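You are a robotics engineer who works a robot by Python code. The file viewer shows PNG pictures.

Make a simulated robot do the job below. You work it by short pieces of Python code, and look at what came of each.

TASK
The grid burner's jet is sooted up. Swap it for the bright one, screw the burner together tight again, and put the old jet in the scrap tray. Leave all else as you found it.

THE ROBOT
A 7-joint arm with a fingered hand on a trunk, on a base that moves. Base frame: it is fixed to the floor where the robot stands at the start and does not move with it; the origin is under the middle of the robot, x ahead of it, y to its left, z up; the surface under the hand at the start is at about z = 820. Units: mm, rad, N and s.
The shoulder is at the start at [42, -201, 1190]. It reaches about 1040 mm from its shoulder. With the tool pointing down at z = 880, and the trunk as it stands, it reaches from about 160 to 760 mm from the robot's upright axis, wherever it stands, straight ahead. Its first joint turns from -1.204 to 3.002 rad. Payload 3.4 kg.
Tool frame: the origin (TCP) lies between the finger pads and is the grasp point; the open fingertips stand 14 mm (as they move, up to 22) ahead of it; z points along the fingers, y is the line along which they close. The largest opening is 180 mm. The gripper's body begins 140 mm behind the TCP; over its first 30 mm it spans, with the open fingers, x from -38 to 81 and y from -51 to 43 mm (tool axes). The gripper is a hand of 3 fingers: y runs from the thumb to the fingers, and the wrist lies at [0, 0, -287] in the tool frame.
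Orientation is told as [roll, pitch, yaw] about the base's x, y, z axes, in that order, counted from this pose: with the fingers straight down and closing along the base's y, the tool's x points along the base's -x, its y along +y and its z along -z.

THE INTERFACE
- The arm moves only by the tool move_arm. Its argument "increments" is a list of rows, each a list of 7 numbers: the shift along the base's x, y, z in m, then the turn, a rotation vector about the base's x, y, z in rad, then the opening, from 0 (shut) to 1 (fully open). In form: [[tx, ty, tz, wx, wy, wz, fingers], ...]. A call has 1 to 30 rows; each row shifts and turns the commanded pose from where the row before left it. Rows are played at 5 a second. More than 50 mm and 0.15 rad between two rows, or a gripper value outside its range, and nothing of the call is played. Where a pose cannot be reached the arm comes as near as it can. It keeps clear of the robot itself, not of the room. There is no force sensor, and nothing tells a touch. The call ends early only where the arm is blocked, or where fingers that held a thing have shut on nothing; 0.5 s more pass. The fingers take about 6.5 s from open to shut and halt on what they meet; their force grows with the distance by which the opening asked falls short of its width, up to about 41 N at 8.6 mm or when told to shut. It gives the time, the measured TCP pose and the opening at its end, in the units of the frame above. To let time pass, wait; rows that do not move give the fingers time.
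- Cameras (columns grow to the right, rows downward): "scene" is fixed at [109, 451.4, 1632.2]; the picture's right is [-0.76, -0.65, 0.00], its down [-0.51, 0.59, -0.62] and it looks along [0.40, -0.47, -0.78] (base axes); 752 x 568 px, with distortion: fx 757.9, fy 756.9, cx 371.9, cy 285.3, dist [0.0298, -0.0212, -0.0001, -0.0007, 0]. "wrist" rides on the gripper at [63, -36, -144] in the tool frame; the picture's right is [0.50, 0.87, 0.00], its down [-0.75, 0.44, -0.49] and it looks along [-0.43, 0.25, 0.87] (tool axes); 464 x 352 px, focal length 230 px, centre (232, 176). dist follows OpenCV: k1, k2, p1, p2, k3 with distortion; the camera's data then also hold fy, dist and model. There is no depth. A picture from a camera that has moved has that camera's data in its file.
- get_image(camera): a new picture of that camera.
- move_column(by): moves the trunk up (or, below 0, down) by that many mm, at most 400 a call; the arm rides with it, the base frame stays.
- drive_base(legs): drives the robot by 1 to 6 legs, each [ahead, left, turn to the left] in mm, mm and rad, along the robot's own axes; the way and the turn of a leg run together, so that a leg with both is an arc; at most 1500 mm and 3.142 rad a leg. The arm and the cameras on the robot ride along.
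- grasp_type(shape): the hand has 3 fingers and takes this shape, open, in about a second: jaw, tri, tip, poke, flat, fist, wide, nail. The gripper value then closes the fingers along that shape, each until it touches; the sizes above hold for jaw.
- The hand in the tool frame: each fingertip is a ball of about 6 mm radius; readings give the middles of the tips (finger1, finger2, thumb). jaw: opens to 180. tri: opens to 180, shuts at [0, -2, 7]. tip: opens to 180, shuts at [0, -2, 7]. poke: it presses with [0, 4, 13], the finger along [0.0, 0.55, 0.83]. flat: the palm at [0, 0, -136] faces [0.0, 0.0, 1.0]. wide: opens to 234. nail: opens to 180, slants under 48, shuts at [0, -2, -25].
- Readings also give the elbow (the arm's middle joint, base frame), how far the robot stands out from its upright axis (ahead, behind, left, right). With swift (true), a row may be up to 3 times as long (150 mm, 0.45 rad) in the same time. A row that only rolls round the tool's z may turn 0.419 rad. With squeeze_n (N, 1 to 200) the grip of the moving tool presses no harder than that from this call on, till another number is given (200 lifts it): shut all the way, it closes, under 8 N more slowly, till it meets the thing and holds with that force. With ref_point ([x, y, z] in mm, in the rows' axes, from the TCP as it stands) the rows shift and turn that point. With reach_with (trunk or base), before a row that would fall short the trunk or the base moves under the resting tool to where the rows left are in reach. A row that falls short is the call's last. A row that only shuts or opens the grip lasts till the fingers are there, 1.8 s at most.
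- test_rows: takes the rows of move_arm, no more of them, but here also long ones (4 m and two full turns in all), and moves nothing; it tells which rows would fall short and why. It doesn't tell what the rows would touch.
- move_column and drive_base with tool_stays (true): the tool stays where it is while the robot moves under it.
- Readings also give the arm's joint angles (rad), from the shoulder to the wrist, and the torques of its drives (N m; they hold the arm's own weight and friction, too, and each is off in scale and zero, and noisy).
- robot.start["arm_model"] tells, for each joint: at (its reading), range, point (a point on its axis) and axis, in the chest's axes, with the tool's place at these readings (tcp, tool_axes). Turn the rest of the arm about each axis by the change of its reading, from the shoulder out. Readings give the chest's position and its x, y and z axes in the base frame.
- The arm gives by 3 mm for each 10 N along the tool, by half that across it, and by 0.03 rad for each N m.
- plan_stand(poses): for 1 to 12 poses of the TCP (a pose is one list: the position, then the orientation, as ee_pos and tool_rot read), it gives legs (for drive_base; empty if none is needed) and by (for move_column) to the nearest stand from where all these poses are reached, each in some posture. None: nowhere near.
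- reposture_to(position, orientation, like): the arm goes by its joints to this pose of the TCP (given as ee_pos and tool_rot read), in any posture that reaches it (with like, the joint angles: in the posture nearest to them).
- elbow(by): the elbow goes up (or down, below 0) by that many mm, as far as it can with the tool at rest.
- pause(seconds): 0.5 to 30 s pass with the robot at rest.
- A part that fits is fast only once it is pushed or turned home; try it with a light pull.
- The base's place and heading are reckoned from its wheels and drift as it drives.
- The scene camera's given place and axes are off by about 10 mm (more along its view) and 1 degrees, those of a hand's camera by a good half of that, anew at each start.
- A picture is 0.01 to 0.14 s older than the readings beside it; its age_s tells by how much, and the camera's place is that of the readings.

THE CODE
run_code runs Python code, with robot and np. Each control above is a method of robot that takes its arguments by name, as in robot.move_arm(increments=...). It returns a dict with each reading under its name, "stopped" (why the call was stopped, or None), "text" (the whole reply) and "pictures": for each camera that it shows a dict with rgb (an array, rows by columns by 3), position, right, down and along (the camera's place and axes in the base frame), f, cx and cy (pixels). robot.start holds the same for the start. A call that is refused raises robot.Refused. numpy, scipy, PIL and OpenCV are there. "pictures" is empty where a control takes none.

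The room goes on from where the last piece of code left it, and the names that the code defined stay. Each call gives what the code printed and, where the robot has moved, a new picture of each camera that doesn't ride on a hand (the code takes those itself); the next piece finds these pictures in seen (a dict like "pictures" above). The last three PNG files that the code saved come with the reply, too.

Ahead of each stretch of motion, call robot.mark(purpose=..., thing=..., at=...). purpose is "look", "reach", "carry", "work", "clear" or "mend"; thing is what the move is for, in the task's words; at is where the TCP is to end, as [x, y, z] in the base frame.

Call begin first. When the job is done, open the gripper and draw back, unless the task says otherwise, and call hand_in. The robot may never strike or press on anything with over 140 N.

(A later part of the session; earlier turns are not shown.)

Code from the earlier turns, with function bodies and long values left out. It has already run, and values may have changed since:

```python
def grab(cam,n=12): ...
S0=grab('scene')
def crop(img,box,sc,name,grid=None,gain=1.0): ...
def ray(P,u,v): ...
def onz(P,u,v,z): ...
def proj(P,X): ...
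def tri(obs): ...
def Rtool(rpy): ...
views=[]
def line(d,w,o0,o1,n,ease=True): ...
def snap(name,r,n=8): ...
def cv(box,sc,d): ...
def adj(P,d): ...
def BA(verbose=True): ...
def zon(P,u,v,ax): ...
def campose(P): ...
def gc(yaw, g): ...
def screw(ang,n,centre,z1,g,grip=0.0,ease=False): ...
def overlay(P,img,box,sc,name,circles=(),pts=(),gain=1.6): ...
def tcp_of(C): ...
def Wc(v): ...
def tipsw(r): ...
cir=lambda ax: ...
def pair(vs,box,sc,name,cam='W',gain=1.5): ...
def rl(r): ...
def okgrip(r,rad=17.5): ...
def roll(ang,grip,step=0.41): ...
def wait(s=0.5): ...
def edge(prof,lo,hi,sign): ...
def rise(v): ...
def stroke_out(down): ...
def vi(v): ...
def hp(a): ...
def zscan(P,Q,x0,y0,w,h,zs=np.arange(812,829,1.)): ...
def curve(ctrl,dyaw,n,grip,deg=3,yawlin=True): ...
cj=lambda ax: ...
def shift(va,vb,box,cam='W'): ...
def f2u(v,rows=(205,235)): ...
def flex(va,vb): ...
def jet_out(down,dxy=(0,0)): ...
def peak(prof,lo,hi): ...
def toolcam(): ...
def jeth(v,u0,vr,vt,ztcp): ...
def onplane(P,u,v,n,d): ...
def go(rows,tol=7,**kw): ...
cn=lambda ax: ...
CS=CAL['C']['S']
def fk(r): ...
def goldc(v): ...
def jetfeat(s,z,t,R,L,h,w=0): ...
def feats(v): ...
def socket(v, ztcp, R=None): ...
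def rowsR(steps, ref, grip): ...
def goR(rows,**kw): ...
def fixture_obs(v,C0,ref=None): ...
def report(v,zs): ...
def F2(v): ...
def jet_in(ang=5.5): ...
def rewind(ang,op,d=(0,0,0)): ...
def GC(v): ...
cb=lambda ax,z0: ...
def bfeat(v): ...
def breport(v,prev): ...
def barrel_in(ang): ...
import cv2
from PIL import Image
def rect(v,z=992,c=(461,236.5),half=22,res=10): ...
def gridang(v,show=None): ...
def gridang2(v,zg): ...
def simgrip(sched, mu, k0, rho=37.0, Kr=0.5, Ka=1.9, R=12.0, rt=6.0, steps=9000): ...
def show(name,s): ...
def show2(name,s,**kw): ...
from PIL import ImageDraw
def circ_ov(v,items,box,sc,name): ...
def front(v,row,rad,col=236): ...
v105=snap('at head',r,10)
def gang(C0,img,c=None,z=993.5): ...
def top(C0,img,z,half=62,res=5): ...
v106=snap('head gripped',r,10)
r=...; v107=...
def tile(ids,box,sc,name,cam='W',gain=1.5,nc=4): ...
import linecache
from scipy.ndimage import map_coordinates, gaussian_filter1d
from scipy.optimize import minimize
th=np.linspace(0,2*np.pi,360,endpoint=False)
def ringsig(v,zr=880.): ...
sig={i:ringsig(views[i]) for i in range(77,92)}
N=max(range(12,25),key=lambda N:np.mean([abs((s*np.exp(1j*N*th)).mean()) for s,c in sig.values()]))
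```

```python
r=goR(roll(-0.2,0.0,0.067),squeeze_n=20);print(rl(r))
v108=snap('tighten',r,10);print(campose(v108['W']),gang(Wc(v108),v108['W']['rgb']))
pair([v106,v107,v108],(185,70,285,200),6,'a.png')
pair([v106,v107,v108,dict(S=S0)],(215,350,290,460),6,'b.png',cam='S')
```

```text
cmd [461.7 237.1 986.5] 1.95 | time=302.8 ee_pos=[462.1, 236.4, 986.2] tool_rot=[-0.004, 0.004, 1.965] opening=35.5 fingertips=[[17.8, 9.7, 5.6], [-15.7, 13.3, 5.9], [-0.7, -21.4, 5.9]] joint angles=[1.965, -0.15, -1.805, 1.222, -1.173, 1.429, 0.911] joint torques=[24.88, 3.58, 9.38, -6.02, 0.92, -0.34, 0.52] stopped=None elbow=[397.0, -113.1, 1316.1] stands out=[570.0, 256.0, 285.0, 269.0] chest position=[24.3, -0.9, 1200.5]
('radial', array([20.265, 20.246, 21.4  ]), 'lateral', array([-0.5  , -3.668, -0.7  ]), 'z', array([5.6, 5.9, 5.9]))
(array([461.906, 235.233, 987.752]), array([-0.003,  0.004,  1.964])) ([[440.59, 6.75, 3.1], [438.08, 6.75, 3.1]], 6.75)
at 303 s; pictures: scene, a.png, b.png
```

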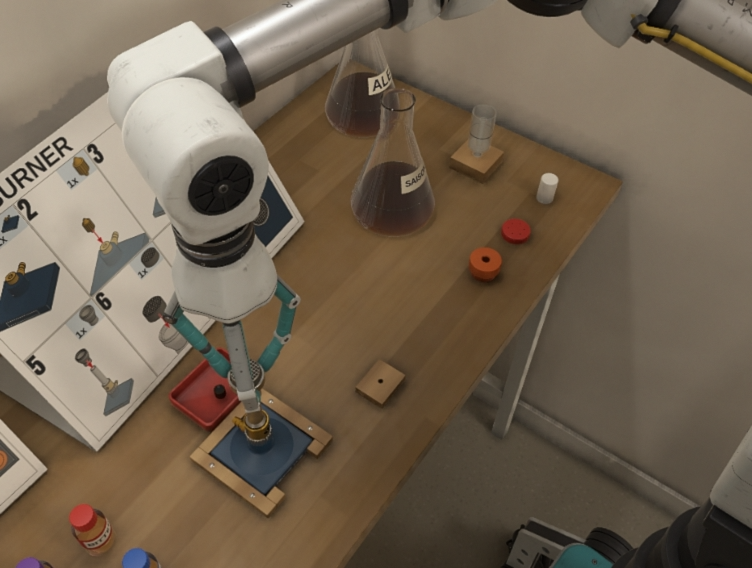

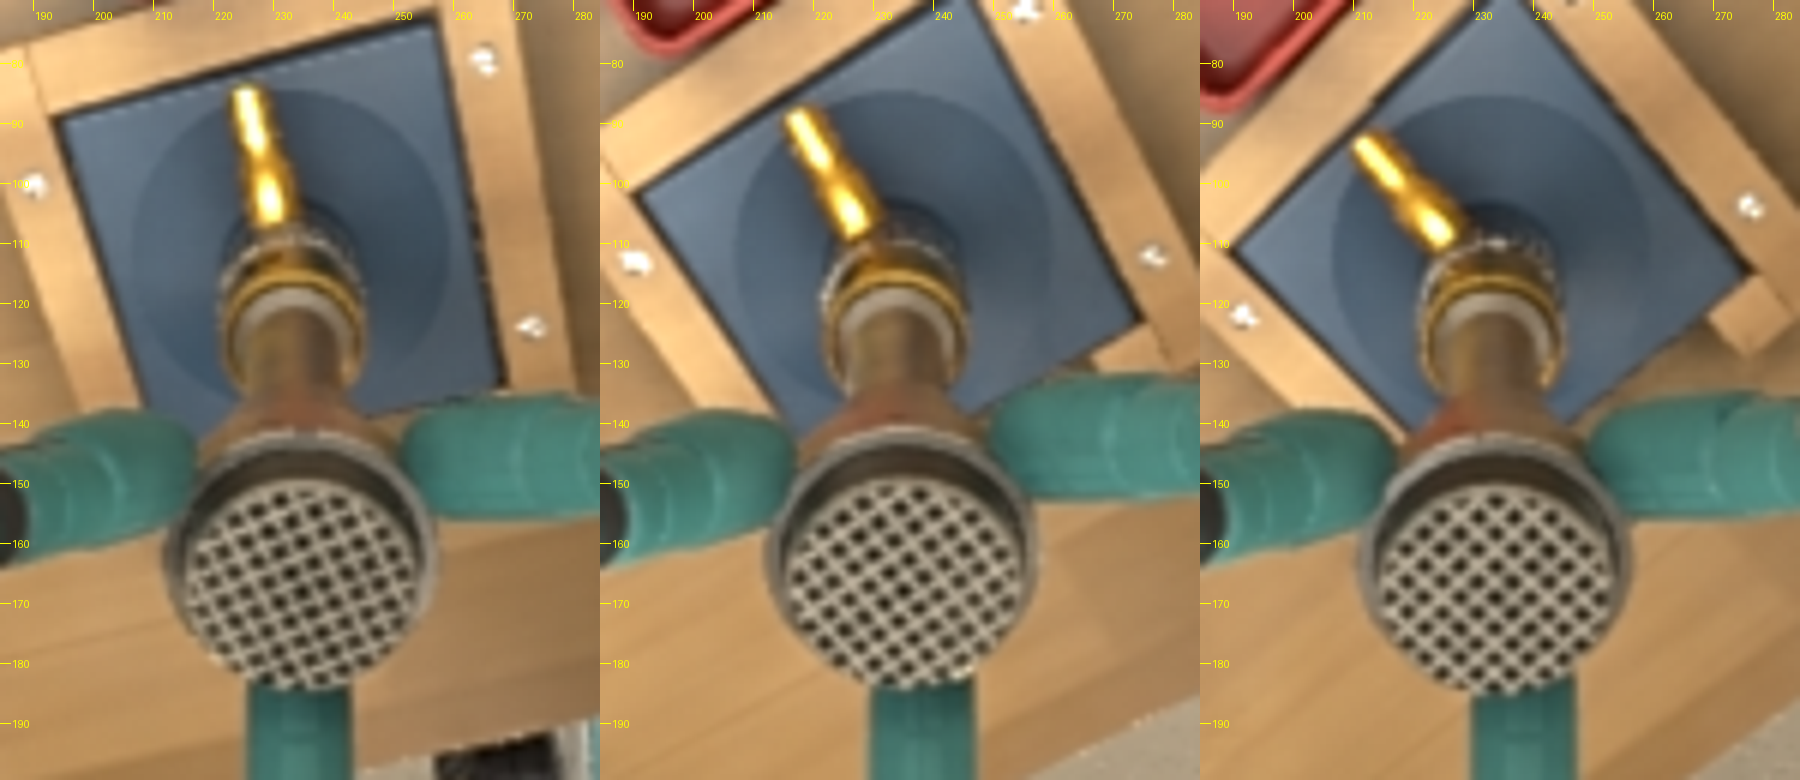

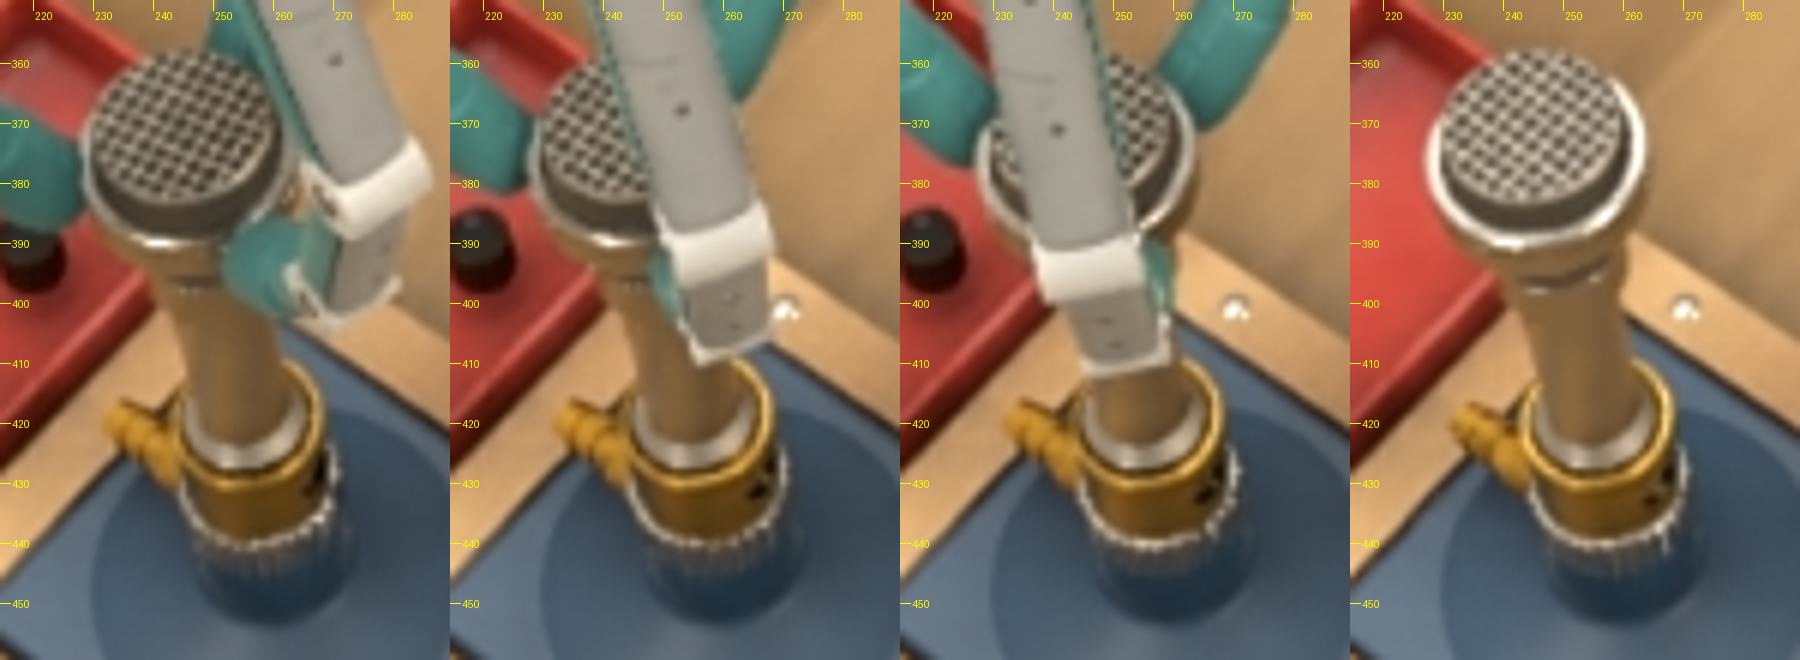

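```python
r=goR(roll(-0.16,0.0,0.055));print(rl(r))
v109=snap('tighten',r,10);print(campose(v109['W']),gang(Wc(v109),v109['W']['rgb']))
pair([v107,v108,v109],(185,70,285,200),6,'a.png')
pair([v107,v108,v109,dict(S=S0)],(215,350,290,460),6,'b.png',cam='S')
```

```text
cmd [461.7 237.1 986.5] 1.79 | time=304.0 ee_pos=[460.4, 235.5, 986.8] tool_rot=[0.0, 0.002, 1.81] opening=35.0 fingertips=[[17.6, 8.0, 5.1], [-15.6, 14.1, 6.2], [0.0, -22.4, 6.2]] joint angles=[1.974, -0.152, -1.817, 1.222, -1.157, 1.424, 1.059] joint torques=[25.6, 4.76, 9.42, -4.93, 0.94, -0.58, 0.65] stopped=None elbow=[398.6, -112.8, 1316.6] stands out=[571.0, 256.0, 291.0, 269.0] chest position=[24.1, -1.3, 1200.5]
('radial', array([19.242, 20.56 , 22.4  ]), 'lateral', array([-1.872, -4.411,  0.   ]), 'z', array([5.1, 6.2, 6.2]))
(array([460.658, 235.64 , 987.784]), array([-0.   ,  0.003,  1.811])) ([[420.42, 6.75, 3.1], [438.82, 6.75, 3.1]], 6.75)
at 304 s; pictures: scene, a.png, b.png
```

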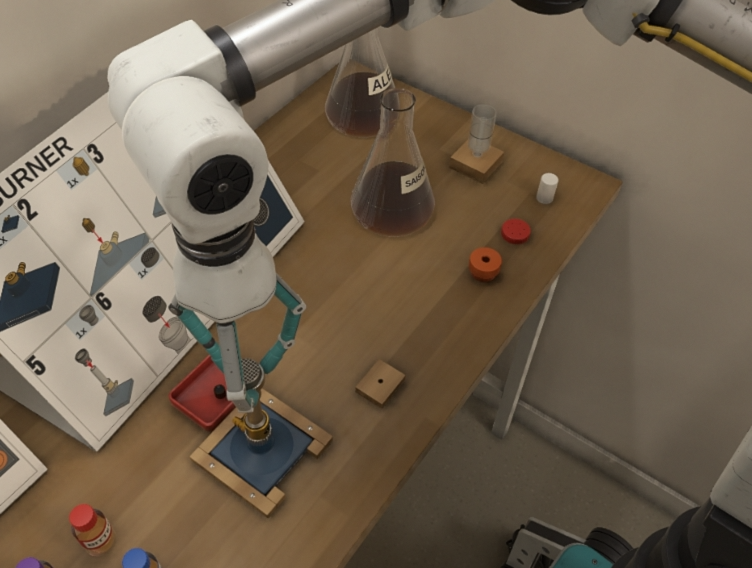

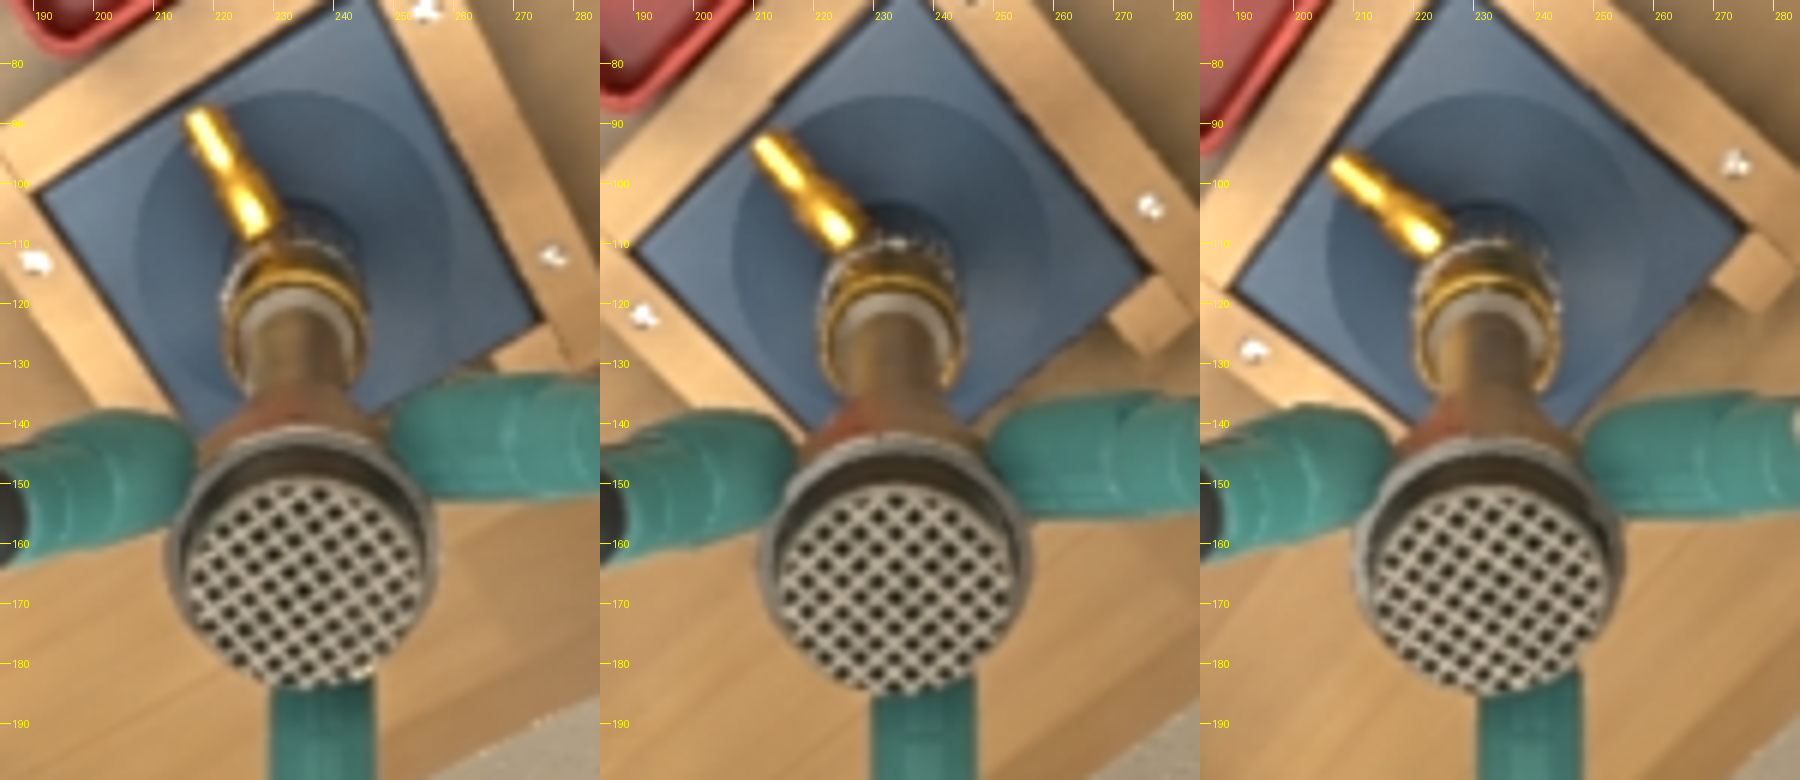

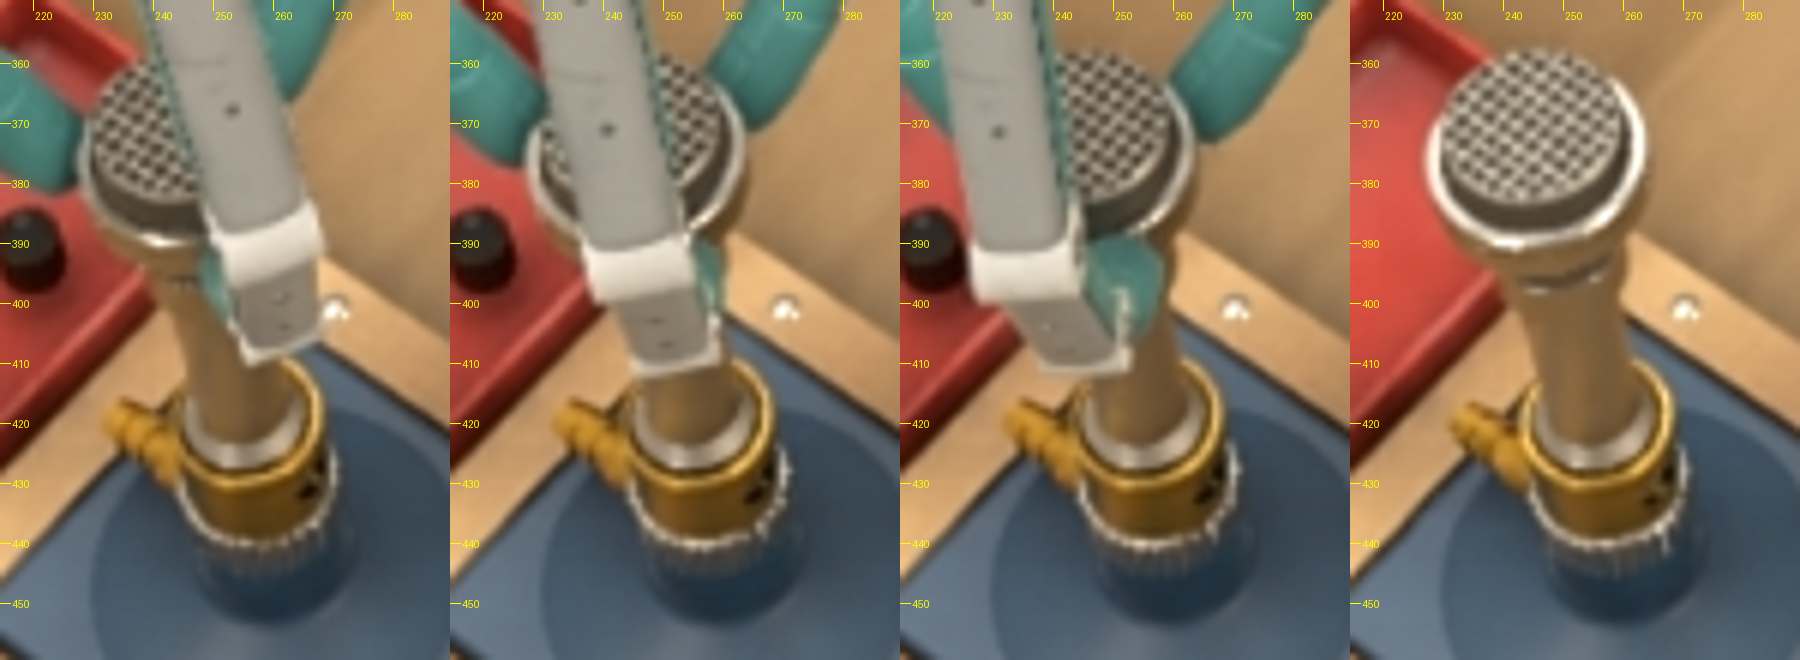

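```python
robot.mark(purpose='clear',thing='burner',at=[425,225,1110])
r=goR([[0,0,0,0,0,0,0.29]]+line([0,0,18],[0,0,0],None,0.32,1,ease=False)+line([0,0,26],[0,0,0],None,0.35,1,ease=False)+line([-8,-3,30],[0,0,0],None,0.38,1,ease=False)+line([-13,-4,26],[0,0,0],None,0.41,1,ease=False)+line([-11,-3.5,17],[0,0,0],None,0.44,1,ease=False)+line([-4.7,-1.6,6.5],[0,0,0],None,0.47,1,ease=False))
vend=snap('end',r,10)
print(gang(CS,vend['S']['rgb']),gang(Wc(vend),vend['W']['rgb']))
pair([vend,dict(S=S0)],(160,335,340,520),5,'a.png',cam='S',gain=1.3)
A_=np.asarray(vend['S']['rgb'],float);B_=np.asarray(S0['rgb'],float)
Image.fromarray(np.clip(np.vstack([np.hstack([A_,B_]),np.hstack([np.abs(A_-B_)*3,cv2.resize(np.asarray(vend['W']['rgb'],np.float32),(752,568))])]),0,255).astype(np.uint8)).save('b.png')
```

```text
cmd [ 425.  225. 1110.] 1.79 | time=306.9 ee_pos=[424.8, 223.7, 1110.5] tool_rot=[-0.003, 0.001, 1.795] opening=83.9 fingertips=[[43.0, 23.9, 8.4], [-41.9, 24.3, 7.2], [0.0, -48.0, 6.7]] joint angles=[2.143, -0.108, -1.682, 1.248, -1.047, 1.583, 1.108] joint torques=[21.56, 4.72, 7.84, -5.3, 0.9, 0.18, 0.0] stopped=None elbow=[373.9, -127.0, 1381.0] stands out=[534.0, 256.0, 291.0, 267.0] chest position=[23.8, -1.0, 1200.5]
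([[199.73, 6.75, 3.1], [215.79, 7.0, 3.1]], 6.875) ([[145.2, 6.75, 3.0], [148.68, 7.0, 3.0]], 6.875)
at 307 s; pictures: scene, a.png, b.png
```

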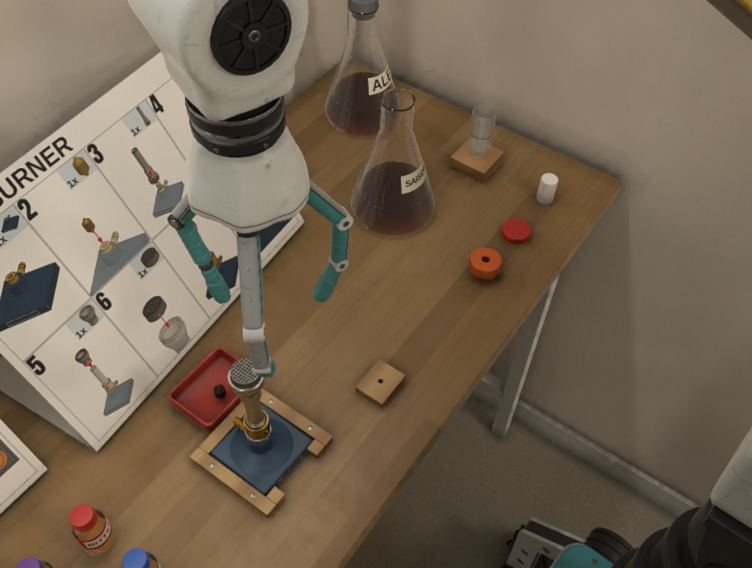

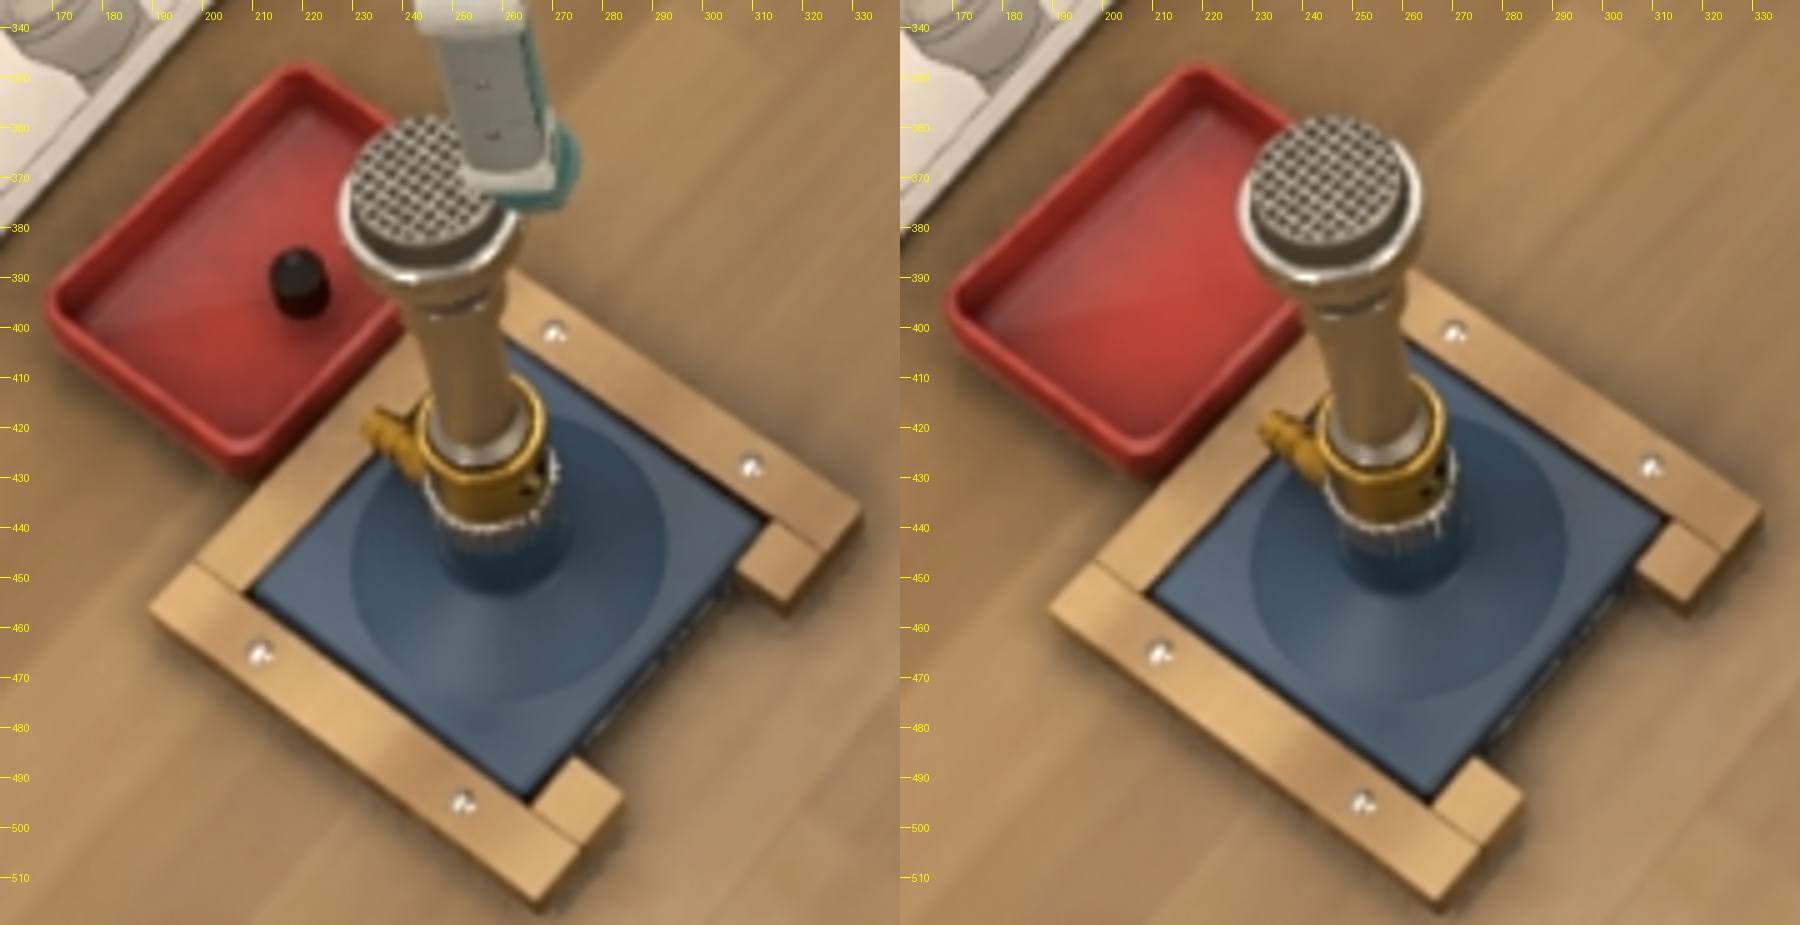

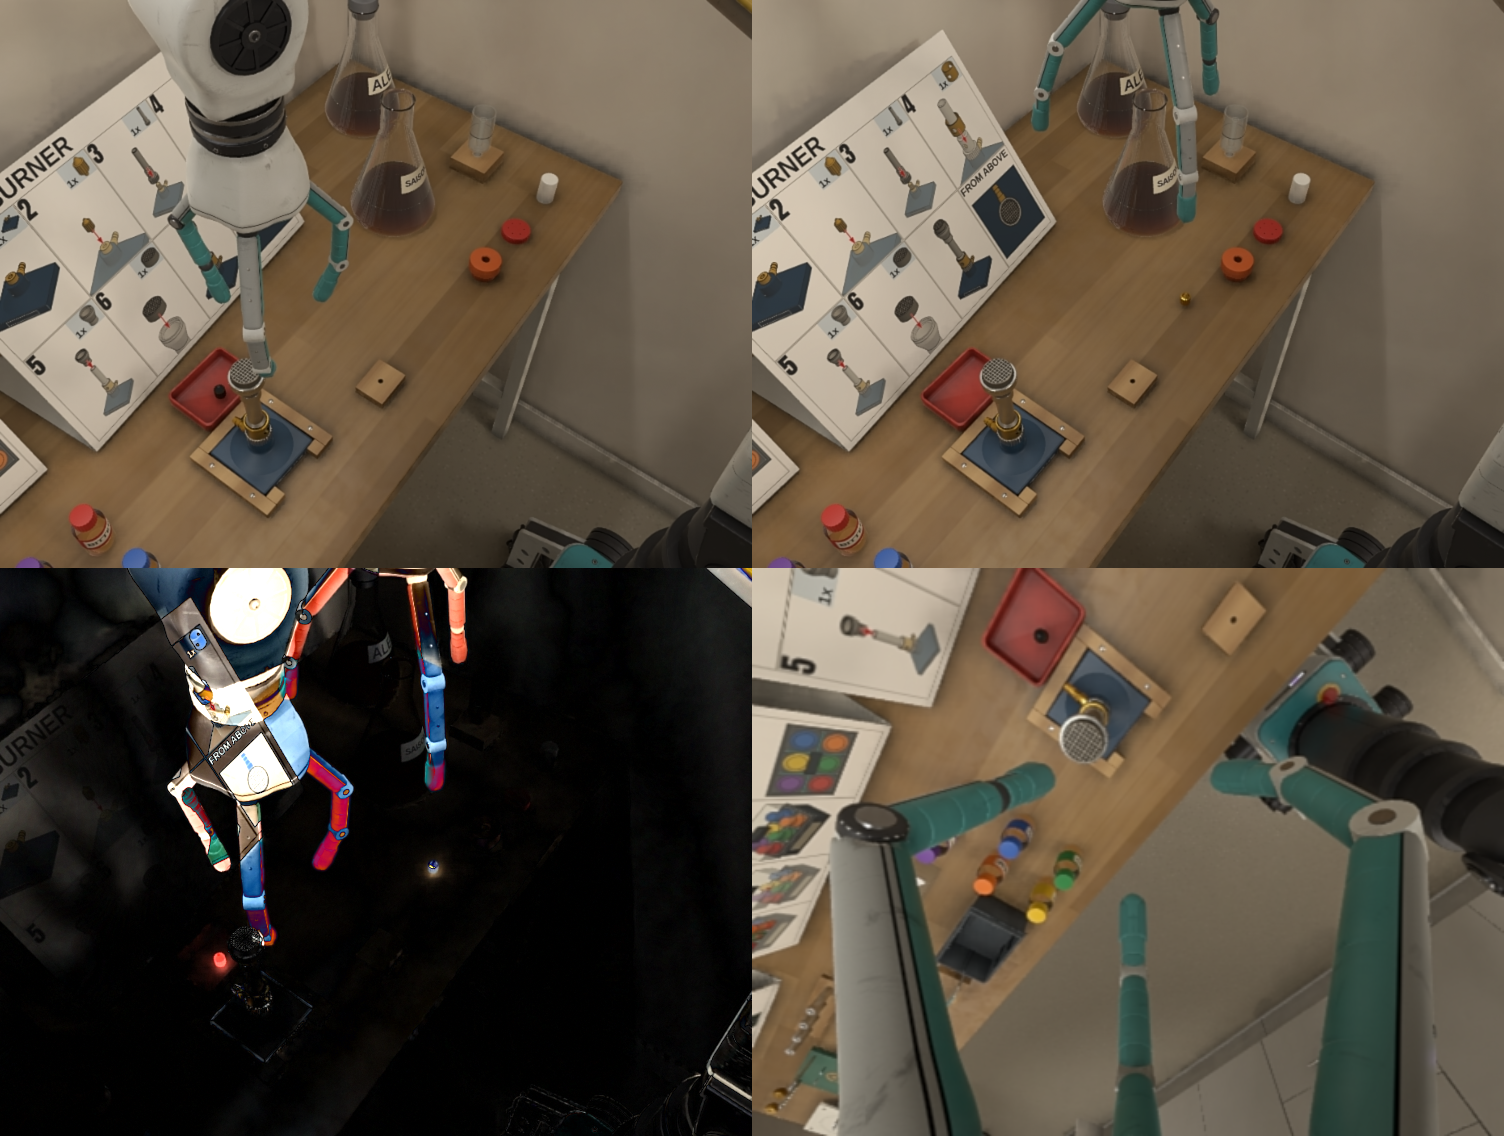

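Request:
hand_in()

```text
Handed in.
```

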